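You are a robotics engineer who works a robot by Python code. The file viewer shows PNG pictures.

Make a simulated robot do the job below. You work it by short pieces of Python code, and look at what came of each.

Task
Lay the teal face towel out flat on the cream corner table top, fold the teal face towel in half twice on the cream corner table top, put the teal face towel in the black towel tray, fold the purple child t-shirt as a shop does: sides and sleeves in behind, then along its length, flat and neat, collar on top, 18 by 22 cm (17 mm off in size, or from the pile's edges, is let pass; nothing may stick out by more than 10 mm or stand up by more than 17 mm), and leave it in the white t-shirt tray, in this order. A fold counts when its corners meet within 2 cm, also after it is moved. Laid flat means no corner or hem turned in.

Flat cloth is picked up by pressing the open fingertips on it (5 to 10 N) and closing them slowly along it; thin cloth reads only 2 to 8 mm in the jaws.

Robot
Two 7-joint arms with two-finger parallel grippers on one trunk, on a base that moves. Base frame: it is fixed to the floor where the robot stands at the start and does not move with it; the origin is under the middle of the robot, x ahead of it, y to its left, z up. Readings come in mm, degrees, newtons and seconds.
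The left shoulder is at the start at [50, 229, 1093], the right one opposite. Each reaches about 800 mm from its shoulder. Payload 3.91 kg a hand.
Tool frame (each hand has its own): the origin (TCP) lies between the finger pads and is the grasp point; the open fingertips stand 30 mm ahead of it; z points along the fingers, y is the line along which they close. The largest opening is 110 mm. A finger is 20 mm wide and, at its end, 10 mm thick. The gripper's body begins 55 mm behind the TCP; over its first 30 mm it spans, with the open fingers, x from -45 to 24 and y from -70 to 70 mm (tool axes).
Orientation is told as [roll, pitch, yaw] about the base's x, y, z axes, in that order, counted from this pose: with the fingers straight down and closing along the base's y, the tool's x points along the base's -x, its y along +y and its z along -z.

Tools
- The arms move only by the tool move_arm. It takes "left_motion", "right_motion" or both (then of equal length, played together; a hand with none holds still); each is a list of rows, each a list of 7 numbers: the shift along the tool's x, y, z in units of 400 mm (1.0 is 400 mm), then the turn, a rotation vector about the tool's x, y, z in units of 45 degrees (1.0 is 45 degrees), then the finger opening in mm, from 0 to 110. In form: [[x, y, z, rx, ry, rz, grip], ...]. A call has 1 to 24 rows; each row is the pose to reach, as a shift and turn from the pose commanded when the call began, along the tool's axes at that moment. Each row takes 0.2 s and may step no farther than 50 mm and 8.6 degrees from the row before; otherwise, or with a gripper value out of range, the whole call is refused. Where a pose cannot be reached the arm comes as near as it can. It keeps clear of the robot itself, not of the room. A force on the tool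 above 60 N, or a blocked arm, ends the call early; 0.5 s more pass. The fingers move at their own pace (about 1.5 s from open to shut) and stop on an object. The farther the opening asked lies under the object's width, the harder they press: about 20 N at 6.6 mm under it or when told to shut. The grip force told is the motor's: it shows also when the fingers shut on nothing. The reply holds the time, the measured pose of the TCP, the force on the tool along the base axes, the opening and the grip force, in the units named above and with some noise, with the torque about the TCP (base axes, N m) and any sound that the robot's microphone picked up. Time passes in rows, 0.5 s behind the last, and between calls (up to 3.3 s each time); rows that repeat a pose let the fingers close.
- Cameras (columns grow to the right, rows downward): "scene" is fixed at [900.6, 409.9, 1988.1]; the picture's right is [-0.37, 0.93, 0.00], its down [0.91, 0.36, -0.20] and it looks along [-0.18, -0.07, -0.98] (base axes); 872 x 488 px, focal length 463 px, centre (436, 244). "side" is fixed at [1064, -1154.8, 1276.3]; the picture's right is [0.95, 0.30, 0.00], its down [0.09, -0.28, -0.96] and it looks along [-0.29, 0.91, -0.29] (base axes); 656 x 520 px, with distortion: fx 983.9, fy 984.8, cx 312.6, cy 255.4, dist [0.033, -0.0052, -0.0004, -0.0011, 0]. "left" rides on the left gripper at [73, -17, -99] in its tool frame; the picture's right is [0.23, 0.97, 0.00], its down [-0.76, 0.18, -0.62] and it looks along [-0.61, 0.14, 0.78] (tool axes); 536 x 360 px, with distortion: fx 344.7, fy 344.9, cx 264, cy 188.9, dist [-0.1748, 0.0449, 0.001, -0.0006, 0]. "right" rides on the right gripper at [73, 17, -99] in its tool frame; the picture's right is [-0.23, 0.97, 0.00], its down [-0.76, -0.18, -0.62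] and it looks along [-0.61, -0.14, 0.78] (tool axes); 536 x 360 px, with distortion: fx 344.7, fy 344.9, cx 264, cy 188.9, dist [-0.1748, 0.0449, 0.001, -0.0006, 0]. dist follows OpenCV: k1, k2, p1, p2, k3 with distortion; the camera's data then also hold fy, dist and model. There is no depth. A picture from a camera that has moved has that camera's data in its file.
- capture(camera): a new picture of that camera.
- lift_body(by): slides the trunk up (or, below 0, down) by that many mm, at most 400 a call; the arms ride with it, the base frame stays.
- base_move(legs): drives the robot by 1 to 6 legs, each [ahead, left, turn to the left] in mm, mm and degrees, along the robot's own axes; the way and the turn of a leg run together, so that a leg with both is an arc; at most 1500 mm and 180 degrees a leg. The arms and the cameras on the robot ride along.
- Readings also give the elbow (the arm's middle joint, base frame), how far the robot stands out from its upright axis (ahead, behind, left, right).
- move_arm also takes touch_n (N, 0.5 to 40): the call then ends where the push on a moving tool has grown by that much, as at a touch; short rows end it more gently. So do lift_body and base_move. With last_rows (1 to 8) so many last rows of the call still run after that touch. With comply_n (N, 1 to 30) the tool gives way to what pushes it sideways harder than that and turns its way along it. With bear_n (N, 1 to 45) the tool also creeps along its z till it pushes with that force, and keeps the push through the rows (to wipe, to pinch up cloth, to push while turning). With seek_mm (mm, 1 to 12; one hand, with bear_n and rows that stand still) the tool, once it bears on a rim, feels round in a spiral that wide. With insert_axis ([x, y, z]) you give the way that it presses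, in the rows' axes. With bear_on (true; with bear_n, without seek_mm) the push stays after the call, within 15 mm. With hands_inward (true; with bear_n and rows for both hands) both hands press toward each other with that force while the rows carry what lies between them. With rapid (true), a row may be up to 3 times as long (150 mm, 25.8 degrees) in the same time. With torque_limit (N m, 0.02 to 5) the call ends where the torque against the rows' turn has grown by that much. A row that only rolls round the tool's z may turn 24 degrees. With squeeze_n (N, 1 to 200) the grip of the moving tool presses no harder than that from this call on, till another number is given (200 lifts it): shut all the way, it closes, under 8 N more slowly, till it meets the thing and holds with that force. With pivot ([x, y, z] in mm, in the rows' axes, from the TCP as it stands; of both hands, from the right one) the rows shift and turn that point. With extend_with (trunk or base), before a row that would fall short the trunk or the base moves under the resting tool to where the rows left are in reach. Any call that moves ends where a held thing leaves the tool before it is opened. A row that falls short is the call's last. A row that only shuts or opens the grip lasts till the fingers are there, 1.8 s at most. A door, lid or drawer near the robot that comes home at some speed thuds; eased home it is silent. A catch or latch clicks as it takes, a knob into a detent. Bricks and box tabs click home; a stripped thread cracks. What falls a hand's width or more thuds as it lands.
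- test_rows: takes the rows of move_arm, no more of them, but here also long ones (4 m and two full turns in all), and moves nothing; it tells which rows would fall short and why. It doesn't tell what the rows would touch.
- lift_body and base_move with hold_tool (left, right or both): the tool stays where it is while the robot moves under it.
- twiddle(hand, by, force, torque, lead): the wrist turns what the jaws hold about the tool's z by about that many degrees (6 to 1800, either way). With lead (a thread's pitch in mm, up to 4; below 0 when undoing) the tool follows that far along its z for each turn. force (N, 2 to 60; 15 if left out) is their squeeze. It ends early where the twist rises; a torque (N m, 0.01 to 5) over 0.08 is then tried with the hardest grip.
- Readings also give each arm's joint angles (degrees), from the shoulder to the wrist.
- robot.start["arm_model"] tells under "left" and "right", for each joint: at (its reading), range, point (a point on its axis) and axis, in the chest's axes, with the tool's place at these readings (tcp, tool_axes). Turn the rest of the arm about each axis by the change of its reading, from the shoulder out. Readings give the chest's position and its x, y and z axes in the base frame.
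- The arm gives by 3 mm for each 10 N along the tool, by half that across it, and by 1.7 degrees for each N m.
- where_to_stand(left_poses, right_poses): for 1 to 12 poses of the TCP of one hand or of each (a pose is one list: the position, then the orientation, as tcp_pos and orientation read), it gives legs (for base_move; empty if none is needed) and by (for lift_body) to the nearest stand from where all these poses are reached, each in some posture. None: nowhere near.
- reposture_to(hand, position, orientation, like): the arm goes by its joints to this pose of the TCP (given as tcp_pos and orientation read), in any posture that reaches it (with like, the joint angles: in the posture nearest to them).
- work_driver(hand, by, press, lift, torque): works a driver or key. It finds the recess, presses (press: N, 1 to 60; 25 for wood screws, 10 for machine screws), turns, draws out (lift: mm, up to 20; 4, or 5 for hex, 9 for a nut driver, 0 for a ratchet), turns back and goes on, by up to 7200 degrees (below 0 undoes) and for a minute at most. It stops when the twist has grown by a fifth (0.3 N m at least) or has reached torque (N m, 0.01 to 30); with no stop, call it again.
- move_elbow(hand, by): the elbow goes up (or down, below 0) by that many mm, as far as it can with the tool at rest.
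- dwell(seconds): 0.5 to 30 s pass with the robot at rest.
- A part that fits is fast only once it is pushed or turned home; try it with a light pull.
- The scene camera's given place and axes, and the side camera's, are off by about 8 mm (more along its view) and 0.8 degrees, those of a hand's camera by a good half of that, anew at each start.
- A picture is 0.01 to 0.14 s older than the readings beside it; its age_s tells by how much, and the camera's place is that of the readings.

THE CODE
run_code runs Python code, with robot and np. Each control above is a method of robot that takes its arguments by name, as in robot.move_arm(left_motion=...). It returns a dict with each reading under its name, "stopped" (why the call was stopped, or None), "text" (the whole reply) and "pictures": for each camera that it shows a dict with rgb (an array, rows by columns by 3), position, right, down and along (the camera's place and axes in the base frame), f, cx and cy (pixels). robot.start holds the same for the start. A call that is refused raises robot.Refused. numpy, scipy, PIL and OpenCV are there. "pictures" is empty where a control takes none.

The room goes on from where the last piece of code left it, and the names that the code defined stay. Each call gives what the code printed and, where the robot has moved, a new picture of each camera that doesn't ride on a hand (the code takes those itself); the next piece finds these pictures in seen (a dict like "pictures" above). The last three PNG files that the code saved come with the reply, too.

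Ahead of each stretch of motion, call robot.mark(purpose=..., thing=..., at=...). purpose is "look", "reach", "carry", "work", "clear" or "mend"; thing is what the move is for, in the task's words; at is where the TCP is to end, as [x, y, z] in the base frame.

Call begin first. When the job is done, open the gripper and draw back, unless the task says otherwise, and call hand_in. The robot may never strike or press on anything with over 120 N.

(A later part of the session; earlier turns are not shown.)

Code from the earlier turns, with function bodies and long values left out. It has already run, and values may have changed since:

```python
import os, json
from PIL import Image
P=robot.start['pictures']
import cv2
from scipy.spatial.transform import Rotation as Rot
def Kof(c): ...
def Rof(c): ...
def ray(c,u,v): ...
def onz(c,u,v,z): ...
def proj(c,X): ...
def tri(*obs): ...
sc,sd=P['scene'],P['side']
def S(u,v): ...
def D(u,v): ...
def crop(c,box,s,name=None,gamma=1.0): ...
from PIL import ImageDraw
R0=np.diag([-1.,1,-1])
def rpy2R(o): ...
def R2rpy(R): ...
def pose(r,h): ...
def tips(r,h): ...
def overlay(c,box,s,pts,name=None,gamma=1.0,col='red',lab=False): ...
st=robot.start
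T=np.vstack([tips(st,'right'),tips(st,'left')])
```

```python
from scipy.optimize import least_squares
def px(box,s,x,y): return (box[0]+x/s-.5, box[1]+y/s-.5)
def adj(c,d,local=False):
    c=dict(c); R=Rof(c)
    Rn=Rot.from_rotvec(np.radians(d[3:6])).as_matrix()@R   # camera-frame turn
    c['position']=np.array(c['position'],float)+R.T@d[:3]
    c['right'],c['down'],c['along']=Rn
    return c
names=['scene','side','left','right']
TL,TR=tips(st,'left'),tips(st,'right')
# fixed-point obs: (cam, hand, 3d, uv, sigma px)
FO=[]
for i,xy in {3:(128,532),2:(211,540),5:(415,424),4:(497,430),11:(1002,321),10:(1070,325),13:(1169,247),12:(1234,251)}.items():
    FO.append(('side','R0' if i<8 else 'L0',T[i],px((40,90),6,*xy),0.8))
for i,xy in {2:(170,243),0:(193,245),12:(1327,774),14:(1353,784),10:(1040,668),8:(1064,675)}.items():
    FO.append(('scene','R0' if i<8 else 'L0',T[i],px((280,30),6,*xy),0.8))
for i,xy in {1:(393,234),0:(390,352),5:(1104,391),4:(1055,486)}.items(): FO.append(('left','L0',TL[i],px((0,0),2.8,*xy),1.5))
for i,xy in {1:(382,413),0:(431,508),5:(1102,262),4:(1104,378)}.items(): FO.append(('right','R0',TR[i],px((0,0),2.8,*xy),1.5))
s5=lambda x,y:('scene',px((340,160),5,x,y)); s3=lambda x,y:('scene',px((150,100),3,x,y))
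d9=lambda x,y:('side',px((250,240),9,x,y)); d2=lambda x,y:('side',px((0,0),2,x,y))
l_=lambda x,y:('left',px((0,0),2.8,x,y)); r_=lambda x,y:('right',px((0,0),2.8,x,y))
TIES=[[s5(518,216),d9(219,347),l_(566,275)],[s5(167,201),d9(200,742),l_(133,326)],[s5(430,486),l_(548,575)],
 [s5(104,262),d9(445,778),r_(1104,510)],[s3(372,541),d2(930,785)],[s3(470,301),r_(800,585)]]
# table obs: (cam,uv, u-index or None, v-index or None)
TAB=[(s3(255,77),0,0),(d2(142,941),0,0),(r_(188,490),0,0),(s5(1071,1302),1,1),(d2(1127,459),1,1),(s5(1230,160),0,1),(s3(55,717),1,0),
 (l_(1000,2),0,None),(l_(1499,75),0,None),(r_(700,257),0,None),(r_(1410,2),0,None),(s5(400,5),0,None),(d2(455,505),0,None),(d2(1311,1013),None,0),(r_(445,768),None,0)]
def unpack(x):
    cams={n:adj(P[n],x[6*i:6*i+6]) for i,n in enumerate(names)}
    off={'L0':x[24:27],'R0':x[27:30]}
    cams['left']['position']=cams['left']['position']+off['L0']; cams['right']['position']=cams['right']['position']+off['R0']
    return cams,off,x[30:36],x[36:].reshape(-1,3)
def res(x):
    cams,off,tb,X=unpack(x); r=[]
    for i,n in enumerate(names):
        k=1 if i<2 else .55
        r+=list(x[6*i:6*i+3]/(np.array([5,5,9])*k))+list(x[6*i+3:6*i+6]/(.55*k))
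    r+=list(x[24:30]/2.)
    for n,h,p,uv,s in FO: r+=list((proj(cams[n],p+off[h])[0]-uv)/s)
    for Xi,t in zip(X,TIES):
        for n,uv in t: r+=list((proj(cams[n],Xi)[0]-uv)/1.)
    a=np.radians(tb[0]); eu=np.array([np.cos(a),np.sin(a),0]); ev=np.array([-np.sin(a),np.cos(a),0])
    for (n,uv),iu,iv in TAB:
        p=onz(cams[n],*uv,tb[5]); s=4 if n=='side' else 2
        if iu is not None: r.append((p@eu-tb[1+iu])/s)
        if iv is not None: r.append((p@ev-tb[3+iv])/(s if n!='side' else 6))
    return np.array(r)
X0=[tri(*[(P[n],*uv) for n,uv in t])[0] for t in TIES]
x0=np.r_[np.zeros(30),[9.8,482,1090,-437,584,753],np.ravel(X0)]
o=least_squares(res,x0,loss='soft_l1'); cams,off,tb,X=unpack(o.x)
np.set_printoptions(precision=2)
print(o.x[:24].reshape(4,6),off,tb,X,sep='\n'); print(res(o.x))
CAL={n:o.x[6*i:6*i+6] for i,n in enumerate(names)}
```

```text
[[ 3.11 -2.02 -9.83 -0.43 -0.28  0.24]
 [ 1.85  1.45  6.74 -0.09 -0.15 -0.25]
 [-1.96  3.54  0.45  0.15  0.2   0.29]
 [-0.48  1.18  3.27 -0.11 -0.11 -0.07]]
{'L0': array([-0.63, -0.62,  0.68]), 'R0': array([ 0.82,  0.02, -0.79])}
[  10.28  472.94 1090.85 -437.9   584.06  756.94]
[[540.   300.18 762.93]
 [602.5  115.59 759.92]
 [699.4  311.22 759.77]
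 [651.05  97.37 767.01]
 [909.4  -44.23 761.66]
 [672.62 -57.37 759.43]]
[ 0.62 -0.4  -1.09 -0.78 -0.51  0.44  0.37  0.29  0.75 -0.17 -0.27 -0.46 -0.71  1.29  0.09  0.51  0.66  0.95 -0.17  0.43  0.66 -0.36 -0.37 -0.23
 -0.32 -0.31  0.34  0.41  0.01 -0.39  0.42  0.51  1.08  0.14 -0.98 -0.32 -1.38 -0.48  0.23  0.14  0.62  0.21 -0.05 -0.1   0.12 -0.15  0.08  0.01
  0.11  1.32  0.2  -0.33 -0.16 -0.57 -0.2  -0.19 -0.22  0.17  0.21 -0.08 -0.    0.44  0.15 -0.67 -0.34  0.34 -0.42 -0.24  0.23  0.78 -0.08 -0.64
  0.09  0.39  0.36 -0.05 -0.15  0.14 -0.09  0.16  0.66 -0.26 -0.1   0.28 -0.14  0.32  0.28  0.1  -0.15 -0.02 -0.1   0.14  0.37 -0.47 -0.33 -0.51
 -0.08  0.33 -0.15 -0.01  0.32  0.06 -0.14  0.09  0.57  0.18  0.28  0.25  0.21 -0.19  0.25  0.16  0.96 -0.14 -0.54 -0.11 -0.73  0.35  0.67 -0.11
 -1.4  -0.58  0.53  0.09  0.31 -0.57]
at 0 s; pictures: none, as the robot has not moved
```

```python
ANG=10.28; ZT=757.0
RT=Rot.from_euler('z',ANG,degrees=True).as_matrix()   # table->base
def tb2b(p): return np.asarray(p,float)@RT.T
def b2tb(p): return np.asarray(p,float)@RT
def cal(c,n): return adj(c,CAL[n])
def grab(n):
    r=robot.capture(camera=n); c=cal(r['pictures'][n],n); c['r']={k:v for k,v in r.items() if k not in('pictures','text')}; return c
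def avg(n,k=4):
    cs=[grab(n) for i in range(k)]; c=cs[0]; c['rgb']=np.mean([q['rgb'] for q in cs],0).astype(np.uint8); return c
def ortho(c,ur=(440,1110),vr=(-460,620),s=1.4,z=None,name=None,gamma=.8,grid=50,pts=None,lines=None):
    # seen from the robot: up = away (u), left = +v
    z=ZT+2 if z is None else z
    us=ur[1]-(np.arange(int((ur[1]-ur[0])*s))+.5)/s; vs=vr[1]-(np.arange(int((vr[1]-vr[0])*s))+.5)/s
    V,U=np.meshgrid(vs,us); X=tb2b(np.stack([U,V,np.full_like(U,z)],-1).reshape(-1,3))
    q=(X-c['position'])@Rof(c).T; x=q[:,0]/q[:,2]; y=q[:,1]/q[:,2]; r2=x*x+y*y
    d=c.get('dist',None)
    if d is not None:
        k=1+d[0]*r2+d[1]*r2*r2; x,y=x*k+2*d[2]*x*y+d[3]*(r2+2*x*x),y*k+d[2]*(r2+2*y*y)+2*d[3]*x*y
    mu=c['f']*x+c['cx']; mv=c.get('fy',c['f'])*y+c['cy']; mu[q[:,2]<=0]=-9
    a=cv2.remap(c['rgb'],mu.reshape(U.shape).astype(np.float32),mv.reshape(U.shape).astype(np.float32),cv2.INTER_CUBIC)
    raw=a
    im=Image.fromarray((255*(a/255.)**gamma).astype(np.uint8)); dr=ImageDraw.Draw(im,'RGBA')
    f=lambda u,v:((vr[1]-v)*s,(ur[1]-u)*s)
    if grid:
        for u in range(int(np.ceil(ur[0]/grid))*grid,int(ur[1]),grid): dr.line([f(u,vr[0]),f(u,vr[1])],fill=(255,255,0,60)); dr.text((2,f(u,0)[1]-11),str(u),fill=(255,0,0,255))
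        for v in range(int(np.ceil(vr[0]/grid))*grid,int(vr[1]),grid): dr.line([f(ur[0],v),f(ur[1],v)],fill=(255,255,0,60)); dr.text((f(0,v)[0]+2,2),str(v),fill=(255,0,0,255))
    for p in (pts if pts is not None else []):
        x,y=f(p[0],p[1]); dr.ellipse((x-3,y-3,x+3,y+3),fill=(255,0,0,255))
    for L in (lines or []): dr.line([f(p[0],p[1]) for p in L],fill=(255,60,0,255))
    if name: im.save(name)
    ortho.raw=raw; ortho.U=U; ortho.V=V
    return im
SC=avg('scene'); SD=avg('side')
ortho(SC,name='a.png')
print(b2tb(X))
for nm,(a,b) in dict(wnr=(S(1020,230),D(467,477)),wfr=(S(960,545),D(808,487)),wnl=(S(1300,283),D(515,406)),wfl=(S(1256,603),D(815,413)),bnr=(S(958,575),D(833,466)),bfr=(S(910,828),D(1091,474)),bnl=(S(1256,627),D(842,396)),bfl=(S(1222,892),D(1066,402))).items():
    p,e=tri((SC,*a[1:]),(SD,*b[1:])); print(nm,b2tb(p),e)
for z in (500,600,700,800,900,1000,1100):
    print(z,'knee front',onz(SC,377,112,z)[:2],'thigh top',onz(SC,381,13,z)[:2],'gray',onz(SC,445,9,z)[:2])
for y in(-110,-140):
    for uv in[(0,388),(15,418),(22,485),(48,485)]:
        o_,r_0=ray(SD,*uv); print(y,uv,o_+r_0*(y-o_[1])/r_0[1])
```

```text
[[ 584.9   199.    762.93]
 [ 613.45    6.21  759.92]
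 [ 743.72  181.41  759.77]
 [ 657.98  -20.38  767.01]
 [ 886.91 -205.81  761.66]
 [ 651.59 -176.49  759.43]]
wnr [496.23 310.81 795.96] [0.6, 0.6]
wfr [792.99 309.54 797.4 ] [1.1, 1.1]
wnl [493.98 568.57 795.74] [2.1, 2.1]
wfl [791.24 569.04 797.5 ] [0.3, 0.3]
bnr [817.43 311.64 815.71] [2.6, 2.6]
bfr [1031.43  310.78  816.05] [0.6, 0.6]
bnl [815.55 566.74 816.13] [1.9, 1.9]
bfl [1032.09  569.72  814.84] [0.4, 0.4]
500 knee front [241.13 -61.81] thigh top [-129.3  -203.83] gray [-232.95    9.12]
600 knee front [285.07 -30.13] thigh top [ -60.63 -162.67] gray [-157.37   36.06]
700 knee front [329.01   1.55] thigh top [   8.04 -121.51] gray [-81.78  63.  ]
800 knee front [372.96  33.23] thigh top [ 76.7  -80.35] gray [-6.2  89.95]
900 knee front [416.9  64.9] thigh top [145.37 -39.19] gray [ 69.39 116.89]
1000 knee front [460.84  96.58] thigh top [214.04   1.96] gray [144.97 143.84]
1100 knee front [504.78 128.26] thigh top [282.7   43.12] gray [220.56 170.78]
-110 (0, 388) [ 294.44 -110.    713.92]
-110 (15, 418) [ 313.3  -110.    672.16]
-110 (22, 485) [ 314.08 -110.    570.41]
-110 (48, 485) [ 355.49 -110.    577.29]
-140 (0, 388) [ 316.67 -140.    730.07]
-140 (15, 418) [ 334.99 -140.    689.51]
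-140 (22, 485) [ 335.74 -140.    590.71]
-140 (48, 485) [ 375.95 -140.    597.38]
at 0 s; pictures: a.png
```

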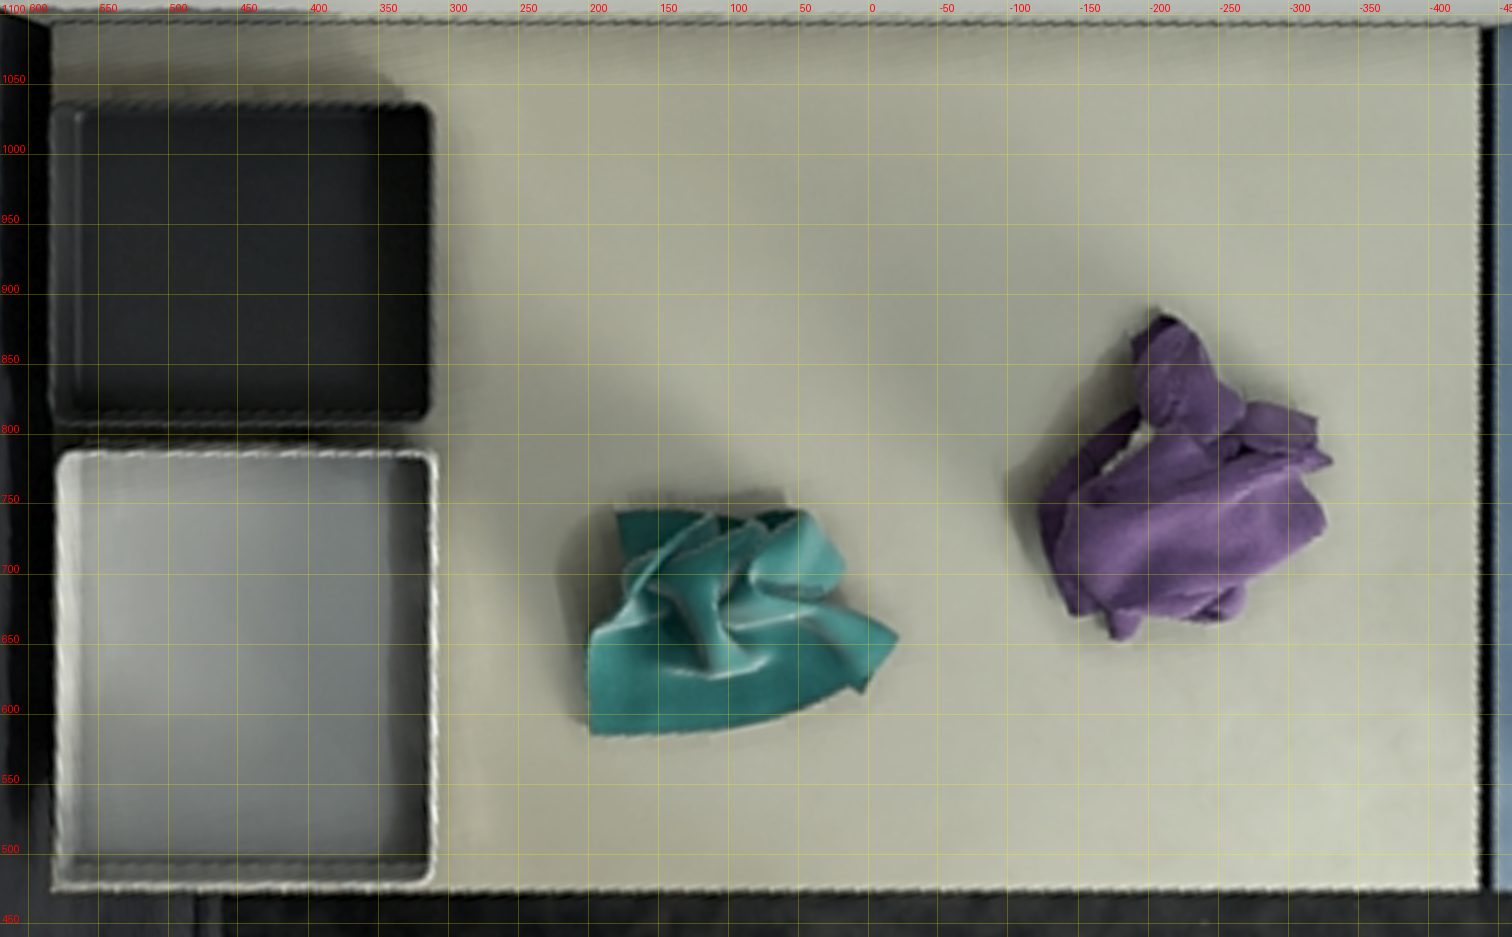

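```python
def ony(c,u,v,y):
    o_,r=ray(c,u,v); return o_+r*(y-o_[1])/r[1]
print('knee front mid',ony(SC,400,120.7,0))
print('thigh low mid',ony(SC,*px((280,30),6,(550+995)/2,(262+428)/2),0))
print('thigh top mid',ony(SC,*px((240,0),3.5,(490+772)/2,(45+135)/2),0))
print('toe mid',ony(SC,*px((280,30),6,(680+1000)/2,(578+700)/2),0))
for z in(480,520,560): print(z,onz(SC,380.7,99.5,z),onz(SC,*px((280,30),6,435,420),z))
for y in(-80,-100,-120,-140): print(y,ony(SD,22,485,y),ony(SD,0,388,y),ony(SD,15,418,y))
AM=st['arm_model']
def fk(h,q,full=False):
    m=AM[h]; R=np.eye(3); t=np.zeros(3); pts=[]
    for i in range(7):
        a=np.array(m['axis'][i]);a=a/np.linalg.norm(a); p=np.array(m['point'][i])
        pts.append(R@p+t)
        Ri=Rot.from_rotvec(a*np.radians(q[i]-m['at'][i])).as_matrix()
        t=t+R@(p-Ri@p); R=R@Ri
    out=(R@np.array(m['tcp'])+t, R@np.array(m['tool_axes']).T)
    return out+(np.array(pts),) if full else out
def ik(h,p,R,q0=None,w=0.02):
    # p,R in chest frame
    m=AM[h]; lo,hi=np.array(m['range']).T; lo=lo+3; hi=hi-3
    q0=np.clip(np.array(m['at'] if q0 is None else q0,float),lo+.1,hi-.1)
    def f(q):
        a,B=fk(h,q); return np.r_[a-p,np.degrees(Rot.from_matrix(B@R.T).as_rotvec())*3,w*(q-q0)]
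    s=least_squares(f,q0,bounds=(lo,hi),max_nfev=60); r=f(s.x)
    return s.x,np.linalg.norm(r[:3]),np.linalg.norm(r[3:6])/3
for h in('left','right'):
    pts=fk(h,AM[h]['at'],True)[2]; print(h,np.linalg.norm(pts[3]-pts[1]),np.linalg.norm(pts[5]-pts[3]))
    print([ (q4,round(float(np.linalg.norm(np.diff(fk(h,np.r_[AM[h]['at'][:3],q4,AM[h]['at'][4:]],True)[2][[1,5]],axis=0))))) for q4 in(2,10,20,40,90,144)])
```

```text
knee front mid [197.77  -0.   399.9 ]
thigh low mid [104.47   0.   487.52]
thigh top mid [-19.58   0.   667.43]
toe mid [ 38.74   0.   -49.56]
480 [182.69 -74.94 480.  ] [ 220.81 -170.28  480.  ]
520 [201.57 -62.09 520.  ] [ 238.69 -154.91  520.  ]
560 [220.46 -49.24 560.  ] [ 256.57 -139.55  560.  ]
-80 [292.41 -80.   550.12] [272.21 -80.   697.77] [291.62 -80.   654.8 ]
-100 [ 306.85 -100.    563.65] [ 287.03 -100.    708.53] [ 306.08 -100.    666.37]
-120 [ 321.3  -120.    577.18] [ 301.85 -120.    719.3 ] [ 320.53 -120.    677.94]
-140 [ 335.74 -140.    590.71] [ 316.67 -140.    730.07] [ 334.99 -140.    689.51]
left 310.6141336127511 300.5990518947124
[(2, 611), (10, 611), (20, 608), (40, 587), (90, 460), (144, 227)]
right 310.6667024320437 300.70784825142164
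[(2, 611), (10, 611), (20, 608), (40, 587), (90, 460), (144, 227)]
at 0 s; pictures: none, as the robot has not moved
```

```python
crop(SC,(500,0,872,488),2.2,'a.png',0.45)
for xy in[(1115,260),(1063,635),(1130,260),(1078,640),(1147,258),(1088,640)]:
    uv=px((240,0),3.5,*xy); print(xy,[b2tb(onz(SC,*uv,z))[:2] for z in(0,60,100)])
# wall corner: vertical line seen by both cameras
for uv in [(560,426),(655,487)]:
    o_,r=ray(SC,*uv); o_=b2tb(o_); r=b2tb(r); print('corner scene',[o_+r*(U-o_[0])/r[0] for U in(1091,1095,1100)])
for uv in [(564,220),(580,2)]:
    o_,r=ray(SD,*uv); o_=b2tb(o_); r=b2tb(r); print('corner side',[o_+r*(V-o_[1])/r[1] for V in(590,620,650,700)])
print(b2tb(SC['position']),b2tb(SD['position']))
```

```text
(1115, 260) [array([-384.58,  583.69]), array([-344.24,  573.54]), array([-317.35,  566.78])]
(1063, 635) [array([163.19, 594.77]), array([187.08, 584.29]), array([203. , 577.3])]
(1130, 260) [array([-388.69,  603.82]), array([-348.23,  593.07]), array([-321.26,  585.9 ])]
(1078, 640) [array([166.08, 614.9 ]), array([189.87, 603.82]), array([205.74, 596.42])]
(1147, 258) [array([-396.34,  626.21]), array([-355.66,  614.78]), array([-328.53,  607.16])]
(1088, 640) [array([163.5 , 627.64]), array([187.37, 616.17]), array([203.29, 608.52])]
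corner scene [array([1091.  ,  573.28,  857.72]), array([1095.  ,  583.18,  823.25]), array([1100.  ,  595.56,  780.17])]
corner scene [array([1091.  ,  581.86, 1311.51]), array([1095.  ,  592.02, 1290.76]), array([1100.  ,  604.73, 1264.82])]
corner side [array([1096.18,  590.  ,  773.38]), array([1100.17,  620.  ,  765.54]), array([1104.17,  650.  ,  757.69]), array([1110.82,  700.  ,  744.61])]
corner side [array([1095.15,  590.  , 1185.26]), array([1099.13,  620.  , 1183.88]), array([1103.1,  650. , 1182.5]), array([1109.73,  700.  , 1180.21])]
[ 958.65  245.64 1998.14] [  841.9  -1319.94  1272.94]
at 0 s; pictures: a.png
```

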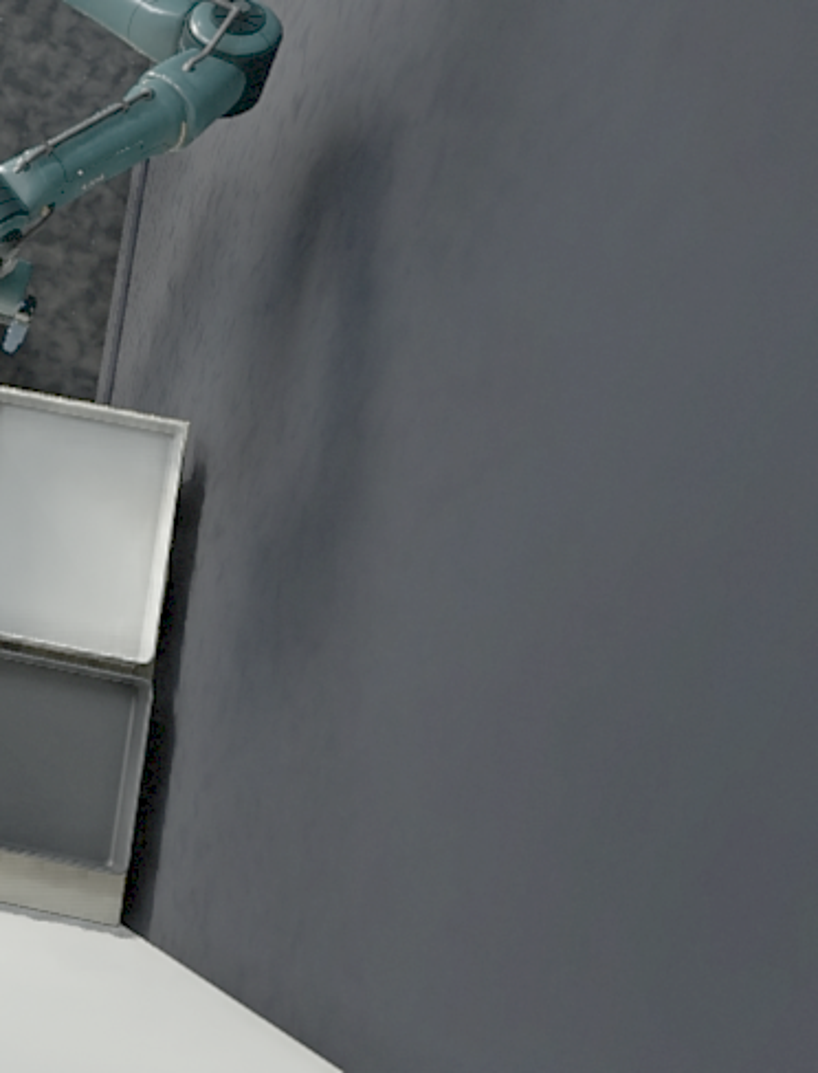

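```python
LAST=dict(st)
def keep(r):
    global LAST
    LAST={k:v for k,v in r.items() if k!='pictures'}; return r
def show(r=None):
    r=r or LAST
    print('t',r['clock'],'stop:',r['stopped'],'base',r['robot x, y, heading'],'chest',b2tb(r['chest position']))
    for h in('left','right'):
        p,R=pose(r,h); print(' ',h,'tip',b2tb(p+R[:,2]*30)-[0,0,ZT],'rpy',R2rpy(RT.T@R),'w',r[h+'_grip_width'],'gf',r[h+'_grasp_force'],'F',b2tb(r[h+'_force']),'elb',b2tb(r[h+'_elbow']).round(),'q',np.round(r[h+'_joint angles']))
def drive(u,v,hd=0,**kw):
    x,y,h=LAST['robot x, y, heading']; d=tb2b([u,v,0])[:2]-[x,y]; th=np.radians(ANG+hd-h); a=np.radians(h)+th/2
    k=1 if abs(th)<1e-4 else (th/2)/np.sin(th/2)
    leg=[k*(d[0]*np.cos(a)+d[1]*np.sin(a)),k*(-d[0]*np.sin(a)+d[1]*np.cos(a)),np.degrees(th)]
    return keep(robot.base_move(legs=[[float(q) for q in leg]],**kw))
robot.mark(purpose='reach',thing='teal face towel',at=[float(a) for a in tb2b([687,-41,1037])])
r=drive(273,-10); print(r['text']); show()
```

```text
clock: 2.2
left_tcp_pos: [644.6, 466.1, 1013.9]
left_orientation: [0.1, 0.3, 10.7]
left_force: [0.1, 0.0, -0.1]
left_moment: [0.0, 0.01, 0.0]
left_grip_width: 110.0
left_grasp_force: 0.0
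left_joint angles: [118.8, 63.6, -107.1, 98.2, 103.7, -97.4, 33.8]
left_elbow: [365.1, 565.1, 1162.8]
right_tcp_pos: [681.3, 85.0, 1036.9]
right_orientation: [0.1, 0.1, 10.7]
right_force: [-0.1, 0.0, -0.4]
right_moment: [0.0, -0.02, 0.0]
right_grip_width: 110.0
right_grasp_force: 0.1
right_joint angles: [107.7, 20.3, -87.0, 96.8, -72.2, 96.9, -102.4]
right_elbow: [654.0, -212.0, 1185.1]
trunk travel left (down, up): [-313.0, 190.0]
robot x, y, heading: [274.4, 39.9, 10.1]
stands out: [490.0, 300.0, 560.0, 370.0]
chest position: [268.9, 41.1, 1093.1]
chest axes: [[0.9837, 0.1798, -0.0003], [-0.1798, 0.9837, -0.0001], [0.0003, 0.0001, 1.0]]
t 2.2 stop: None base [274.4, 39.9, 10.1] chest [ 271.92   -7.55 1093.1 ]
  left tip [717.27 343.63 226.9 ] rpy [0.1  0.3  0.42] w 110.0 gf 0.0 F [ 0.1  -0.02 -0.1 ] elb [ 460.  491. 1163.] q [ 119.   64. -107.   98.  104.  -97.   34.]
  right tip [685.48 -37.9  249.9 ] rpy [0.1  0.1  0.42] w 110.0 gf 0.1 F [-0.1   0.02 -0.4 ] elb [ 606. -325. 1185.] q [ 108.   20.  -87.   97.  -72.   97. -102.]
at 2 s; pictures: scene, side
```

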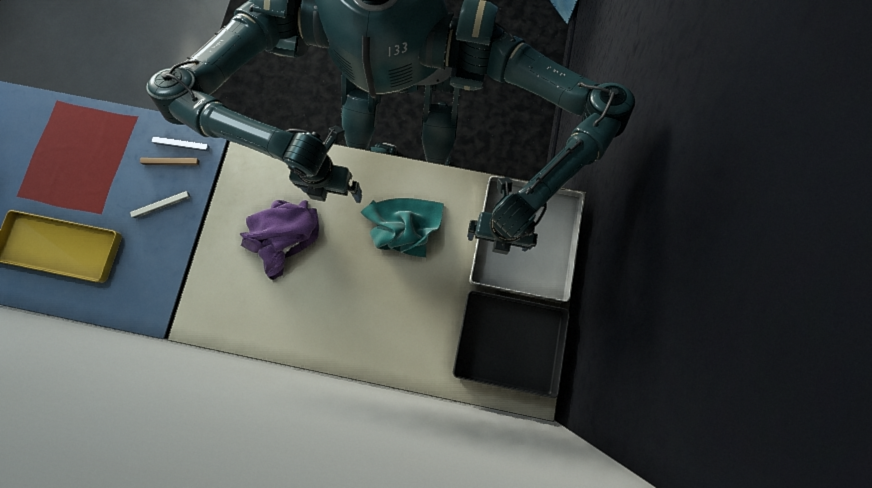

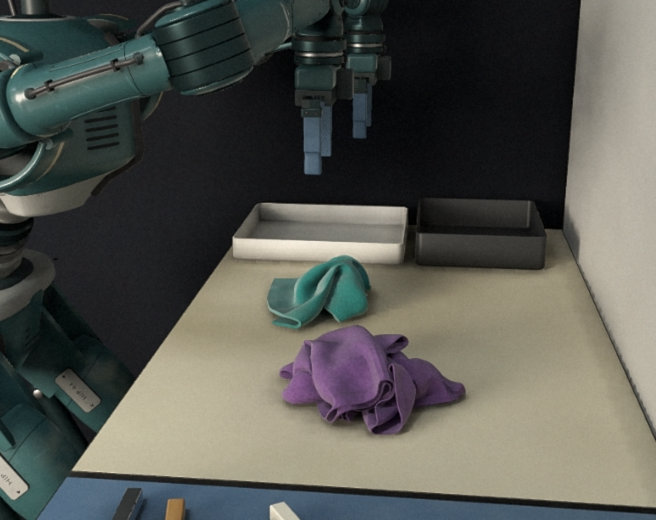

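```python
from scipy.interpolate import PchipInterpolator, CubicSpline
# a hand state: [u,v,h,yaw,tu,tv,grip]; (u,v,h)=fingertip middle in the table frame, tu/tv = fingers lean toward +u/+v (deg)
def Rst(s):
    return RT@Rot.from_rotvec(np.radians([s[5],-s[4],0])).as_matrix()@Rot.from_euler('z',s[3],degrees=True).as_matrix()@R0
def Pst(s):
    R=Rst(s); return tb2b([s[0],s[1],s[2]+ZT])-30*R[:,2],R
YAW={'left':0.,'right':0.}; GRIP={'left':110.,'right':110.}
def state(h,r=None):
    r=r or LAST; p,R=pose(r,h); t=b2tb(p+30*R[:,2]); Q=RT.T@R; z=Q[:,2]
    ax=np.cross([0,0,-1.],z); n=np.linalg.norm(ax); rv=ax/n*np.arctan2(n,-z[2]) if n>1e-9 else np.zeros(3)
    Y=Rot.from_rotvec(-rv).as_matrix()@Q@R0.T; y=np.degrees(np.arctan2(Y[1,0],Y[0,0])); y=YAW[h]+(y-YAW[h]+180)%360-180
    return np.array([t[0],t[1],t[2]-ZT,y,-np.degrees(rv[1]),np.degrees(rv[0]),GRIP[h]])
def torows(h,sts):
    p0,Rr=pose(LAST,h); out=[]
    for s in sts:
        p,R=Pst(s); out.append([float(a) for a in np.r_[Rr.T@(p-p0)/400,np.degrees(Rot.from_matrix(Rr.T@R).as_rotvec())/45,np.clip(s[6],0,110)]])
    return out
def plan(L=None,R=None,step=40,rot=7.5,n=None,ease=True):
    W={h:np.array([state(h)]+[list(w) for w in ws],float) for h,ws in(('left',L),('right',R)) if ws is not None}
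    m=len(next(iter(W.values())))
    def cost(a,b):
        pa,Ra=Pst(a);pb,Rb=Pst(b); return max(np.linalg.norm(pa-pb)/step,max(np.degrees(Rot.from_matrix(Ra.T@Rb).magnitude()),abs(a[3]-b[3]))/rot,1e-3)
    t=np.r_[0,np.cumsum([max(cost(w[i],w[i+1]) for w in W.values()) for i in range(m-1)])]
    F={h:PchipInterpolator(t,w) for h,w in W.items()}
    tt=np.linspace(0,t[-1],200); d={h:f(tt) for h,f in F.items()}
    c=np.r_[0,np.cumsum([max(cost(q[i],q[i+1]) for q in d.values()) for i in range(199)])]
    tot=c[-1]; N=n or max(2,int(np.ceil(tot+(1 if ease else 0))))
    w=np.ones(N)
    if ease and N>2: w[0]=w[-1]=.5
    ts=np.interp(np.cumsum(w)/w.sum()*tot,c,tt)
    return {h:f(ts) for h,f in F.items()}
def kwrows(pl): return {h+'_motion':torows(h,s) for h,s in pl.items()}
def test(pl):
    n=len(next(iter(pl.values()))); idx=np.unique(np.linspace(0,n-1,min(n,24)).round().astype(int))
    r=robot.test_rows(**kwrows({h:s[idx] for h,s in pl.items()})); print(n,'rows;',r['text'][:900]); return r
def run(pl,**kw):
    n=len(next(iter(pl.values()))); k=int(np.ceil(n/24)); cuts=np.linspace(0,n,k+1).round().astype(int)
    for a,b in zip(cuts[:-1],cuts[1:]):
        r=keep(robot.move_arm(**kwrows({h:s[a:b] for h,s in pl.items()}),**kw))
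        for h,s in pl.items(): YAW[h]=s[b-1][3]; GRIP[h]=s[b-1][6]
        if r['stopped']: print('STOPPED',r['stopped']); break
    return r
def mark(p,thing,s): robot.mark(purpose=p,thing=thing,at=[round(float(a),1) for a in Pst(s)[0]])
def sim(pl,every=3):
    # rough joint path from my own model
    C=np.array(LAST['chest axes']).T; cp=np.array(LAST['chest position'])
    for h,ss in pl.items():
        q=np.array(LAST[h+'_joint angles'],float)
        for i,s in enumerate(ss):
            p,R=Pst(s); q,e1,e2=ik(h,C.T@(p-cp),C.T@R,q)
            if i%every==0 or i==len(ss)-1: print(h,i,np.round(s),'q',q.round(),'err %.0f %.0f'%(e1,e2),'elb',b2tb(C@fk(h,q,True)[2][3]+cp).round())
TW='teal face towel'; TS='purple child t-shirt'
pl=plan(R=[[625,130,150,-60,0,0,50],[614,186,55,-90,0,0,36]])
sim(pl); test(pl)
SC=avg('scene'); SD=avg('side'); st2=dict(LAST); T2=np.vstack([tips(LAST,'right'),tips(LAST,'left')])
overlay(SD,(280,90,400,190),8,T2,'a.png',0.7,lab=True); overlay(SC,(290,160,550,270),5.5,T2,'b.png',0.7,lab=True)
```

```text
right 0 [681. -26. 247.  -3.  -0.   0. 105.] q [108.  19. -87.  97. -72.  96. -97.] err 0 0 elb [ 608. -316. 1186.]
right 3 [655.  39. 222. -24.  -0.   0.  81.] q [108.   8. -90.  94. -72.  91. -70.] err 0 0 elb [ 617. -260. 1189.]
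right 6 [635.  95. 183. -45.  -0.   0.  61.] q [107.  -2. -95.  90. -73.  85. -45.] err 0 0 elb [ 619. -205. 1180.]
right 9 [622. 142. 136. -66.   0.   0.  47.] q [104. -12. -99.  83. -75.  80. -22.] err 0 0 elb [ 614. -155. 1161.]
right 12 [615. 180.  68. -87.   0.   0.  37.] q [  95.  -20. -104.   74.  -80.   76.   -1.] err 0 0 elb [ 606. -112. 1115.]
right 13 [614. 186.  55. -90.   0.   0.  36.] q [ 87. -20. -99.  72. -90.  82.   2.] err 0 0 elb [ 606. -112. 1075.]
14 rows; every row is in reach
at 2 s; pictures: scene, side, a.png, b.png
```

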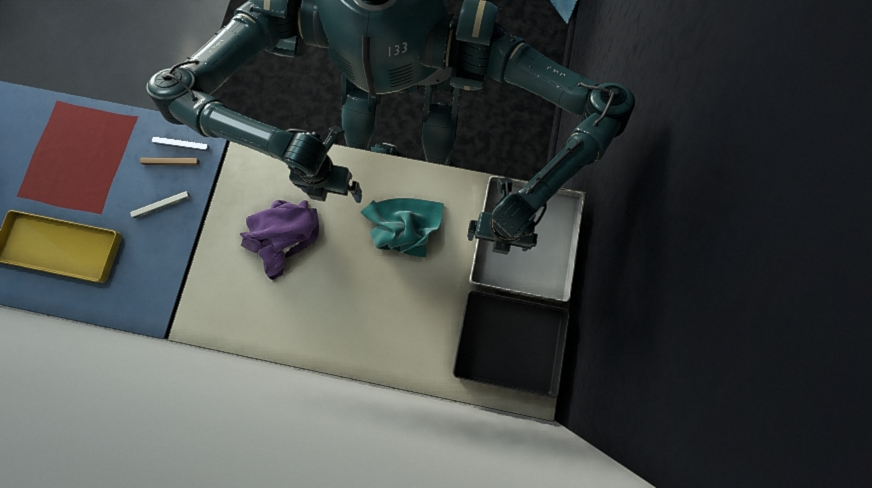

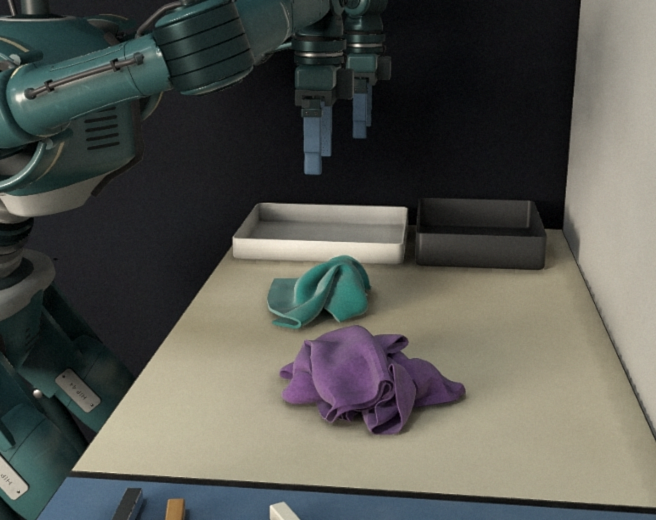

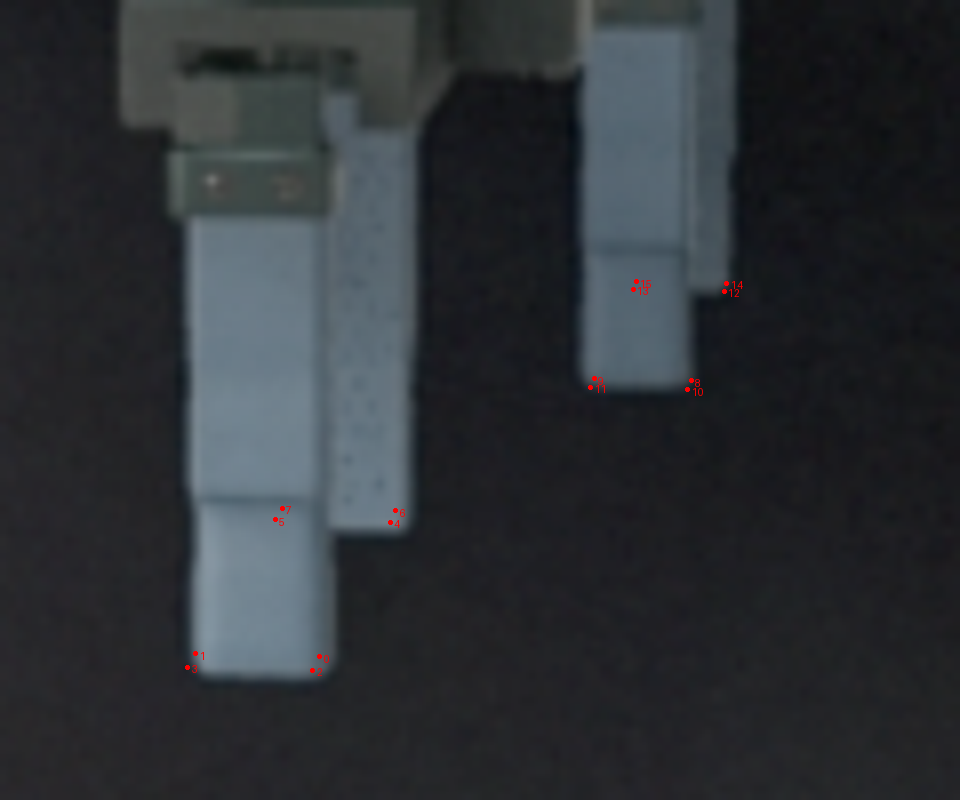

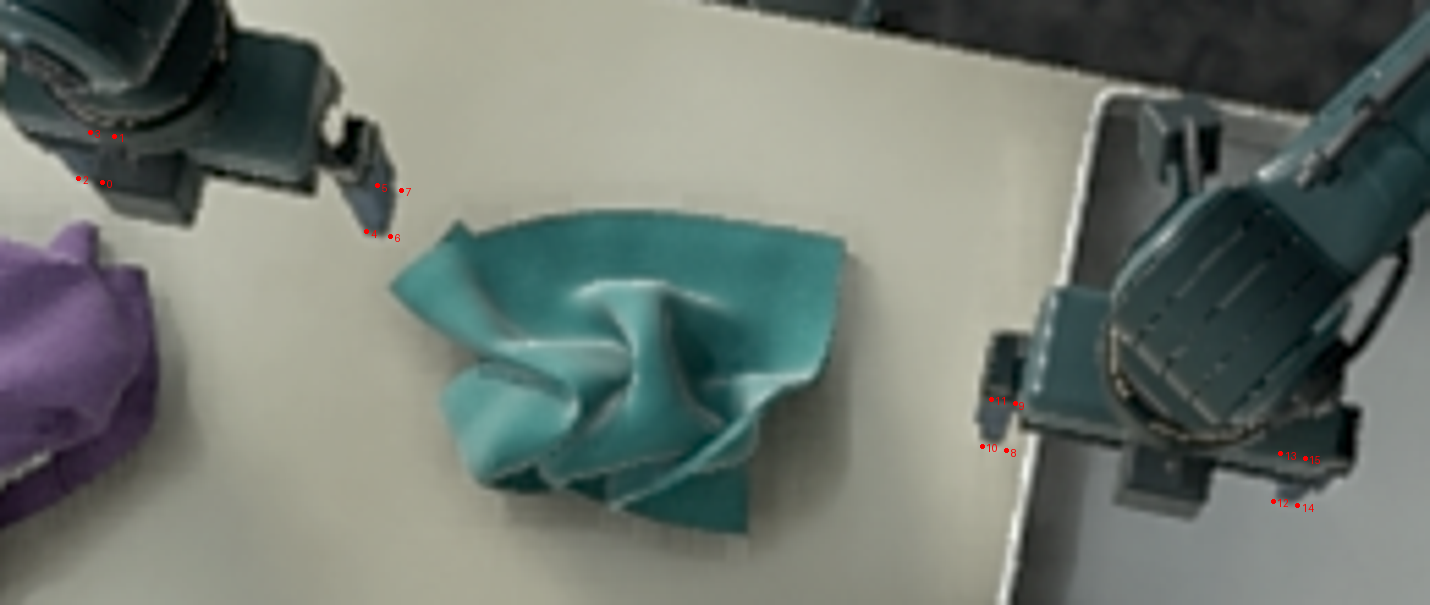

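```python
mark('reach',TW,[614,186,3,-90,0,0,36])
run(pl); show()
def hv(n,name,marks=True,s=2.2,gamma=.8,pts=None):
    c=avg(n,2)
    overlay(c,(0,0,536,290),s,tb2b(np.array(pts)+[0,0,ZT]) if pts is not None else np.zeros((1,3))-1e4,name,gamma,lab=True)
    return c
c=hv('right','a.png',pts=[[585,199,5],[596,196,3],[596,176,3],[632,196,3],[632,176,3],[744,181,3]])
```

```text
t 5.4 stop: None base [274.9, 40.0, 10.1] chest [ 272.02   -7.57 1092.1 ]
  left tip [717.59 343.68 227.2 ] rpy [0.1  0.3  0.42] w 110.0 gf 0.0 F [-0.02 -0.1   0.2 ] elb [ 460.  491. 1162.] q [ 119.   64. -107.   98.  104.  -98.   34.]
  right tip [613.69 186.22  55.  ] rpy [  0.    -0.1  -90.08] w 37.1 gf 0.0 F [-0.39  0.07 -0.1 ] elb [ 601. -102. 1116.] q [  96.  -22. -108.   72.  -78.   73.    2.]
at 5 s; pictures: scene, side, a.png
```

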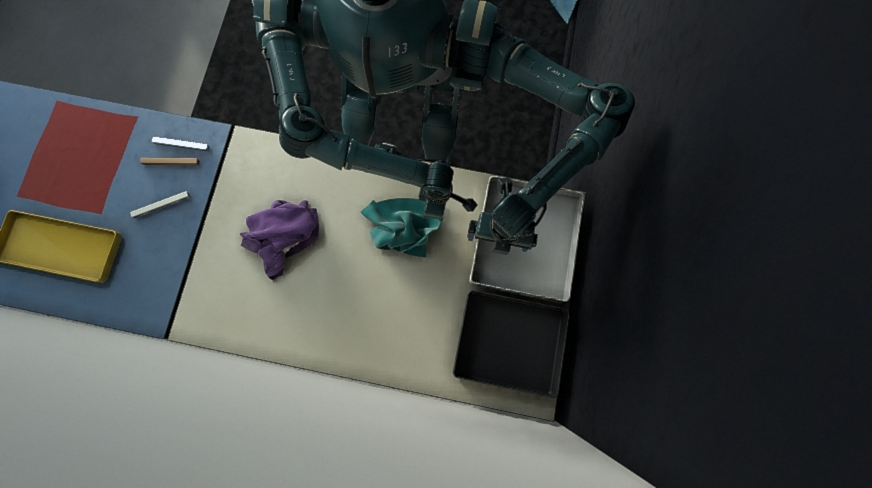

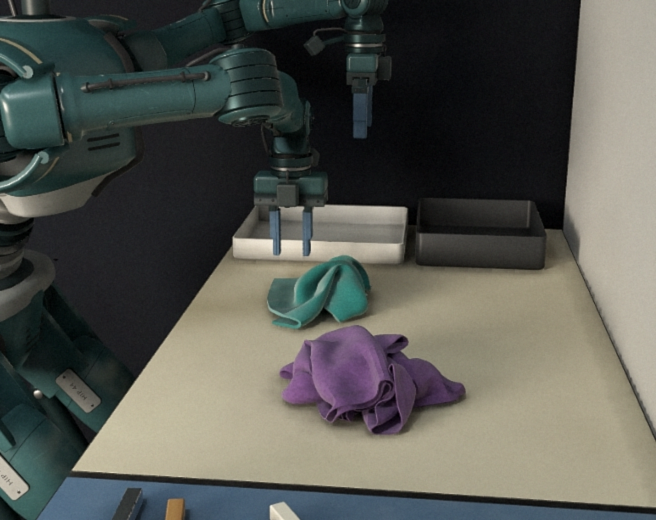

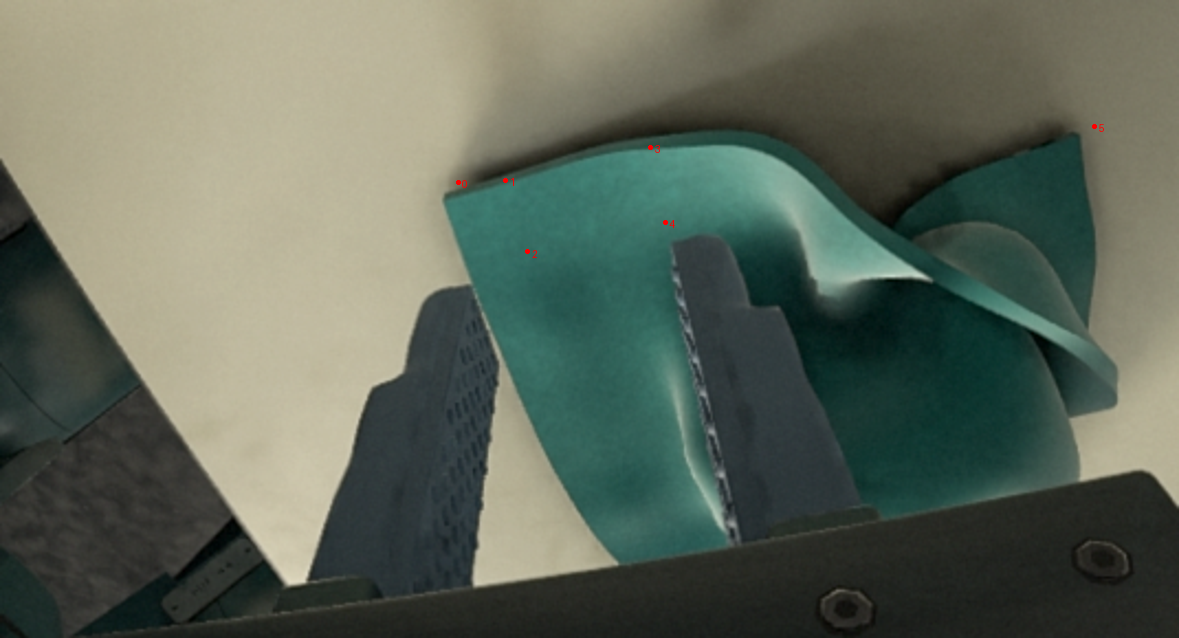

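```python
def pinch(hands,w0=None,n0=6,force=7,dw=5,**kw):
    w0=w0 or max(GRIP[h] for h in hands)
    g=[w0]*n0+list(np.arange(w0-dw,5,-dw))+[0,0,0]
    r=keep(robot.move_arm(**{h+'_motion':[[0,0,0,0,0,0,float(x)] for x in g] for h in hands},bear_n=force,**kw))
    for h in hands: GRIP[h]=0.
    return r
run(plan(R=[[611,183,9,-90,0,0,36]],step=25))
r=pinch(['right']); print(r['text'][-300:]); show()
c=hv('right','a.png')
```

```text
turn about the tool's z of: [170.0, -170.0]
trunk travel left (down, up): [-313.0, 190.0]
robot x, y, heading: [274.9, 40.0, 10.1]
stands out: [490.0, 300.0, 560.0, 300.0]
chest position: [268.6, 41.0, 1092.1]
chest axes: [[0.9837, 0.1799, 0.0004], [-0.1799, 0.9837, 0.0002], [-0.0004, -0.0002, 1.0]]
t 16.0 stop: None base [274.9, 40.0, 10.1] chest [ 271.61   -7.59 1092.1 ]
  left tip [717.27 343.63 227.4 ] rpy [0.1  0.3  0.42] w 110.0 gf 0.1 F [0.  0.  0.3] elb [ 460.  491. 1162.] q [ 119.   64. -107.   98.  104.  -98.   34.]
  right tip [611.67 183.37   6.7 ] rpy [  0.3    0.3  -89.78] w 6.2 gf 4.1 F [-0.27  0.76  6.7 ] elb [ 601.  -99. 1089.] q [  91.  -23. -112.   71.  -82.   68.    2.]
at 16 s; pictures: scene, side, a.png
```

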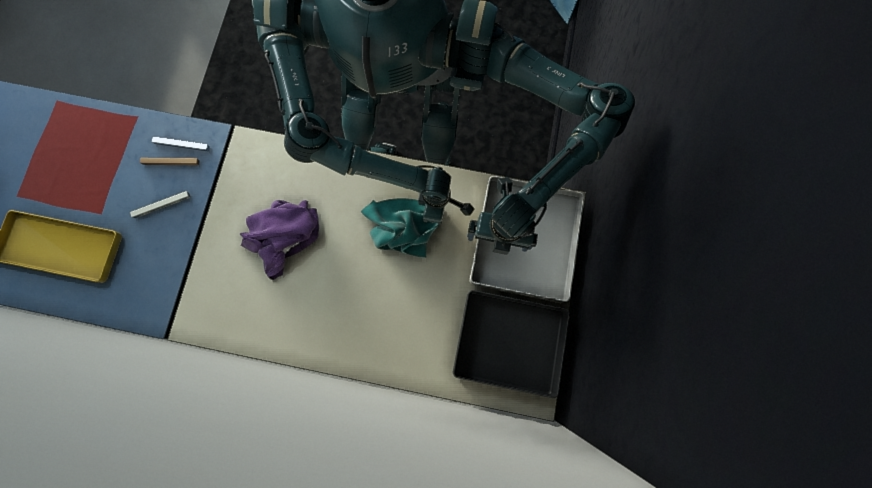

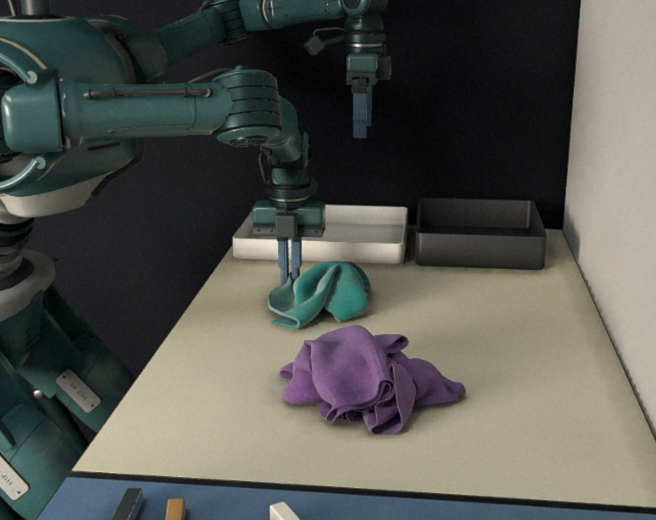

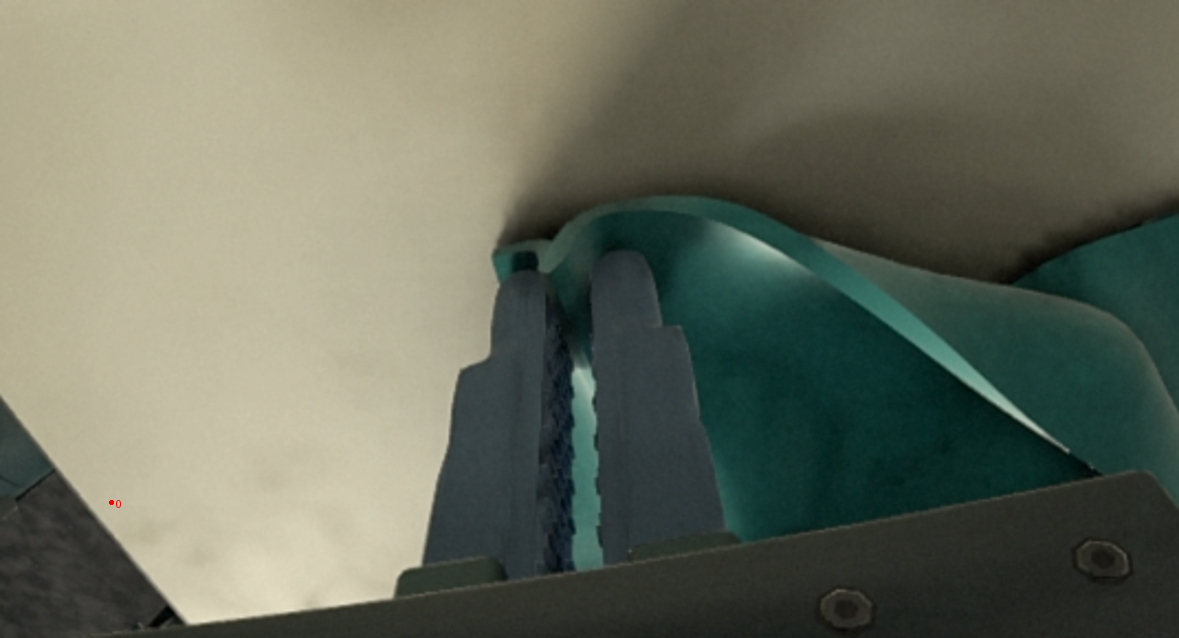

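```python
print(r['text'][:1400]); print(c['r']['right_grip_width'],c['r']['right_grasp_force'],c['r']['clock'])
SC=cal(seen['scene'],'scene'); SD=cal(seen['side'],'side')
ortho(SC,(520,800),(-60,260),3,name='a.png',grid=20)
```

```text
clock: 16.0
left_tcp_pos: [644.6, 466.1, 1014.4]
left_orientation: [0.1, 0.3, 10.7]
left_force: [0.0, 0.0, 0.3]
left_mean force: [0.04, -0.03, 0.21]
left_moment: [0.0, 0.01, 0.0]
left_grip_width: 110.0
left_grasp_force: 0.1
left_joint angles: [118.9, 63.6, -107.1, 98.1, 103.8, -97.5, 33.8]
left_elbow: [364.9, 564.9, 1162.2]
right_tcp_pos: [569.0, 289.4, 793.7]
right_orientation: [0.3, 0.3, -79.5]
right_force: [-0.4, 0.7, 6.7]
right_mean force: [-0.17, 0.27, 6.59]
right_moment: [0.03, -0.05, 0.01]
right_grip_width: 6.2
right_grasp_force: 4.1
right_joint angles: [91.0, -22.8, -112.5, 71.0, -81.6, 68.5, 1.9]
right_elbow: [609.2, 9.9, 1089.0]
right joints allow a turn about the tool's z of: [170.0, -170.0]
trunk travel left (down, up): [-313.0, 190.0]
robot x, y, heading: [274.9, 40.0, 10.1]
stands out: [490.0, 300.0, 560.0, 300.0]
chest position: [268.6, 41.0, 1092.1]
chest axes: [[0.9837, 0.1799, 0.0004], [-0.1799, 0.9837, 0.0002], [-0.0004, -0.0002, 1.0]]
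Traceback (most recent call last):
  File "code14", line 2, in <module>
    print(r['text'][:1400]); print(c['r']['right_grip_width'],c['r']['right_grasp_force'],c['r']['clock'])
                                   ~~~~~~^^^^^^^^^^^^^^^^^^^^
KeyError: 'right_grip_width'
at 16 s; pictures: none, as the robot has not moved
```

```python
print(c['r'])
SC=cal(seen['scene'],'scene'); SD=cal(seen['side'],'side')
ortho(SC,(520,800),(-60,260),3,name='a.png',grid=20)
```

```text
{'stopped': None, 'taken': ''}
at 16 s; pictures: a.png
```

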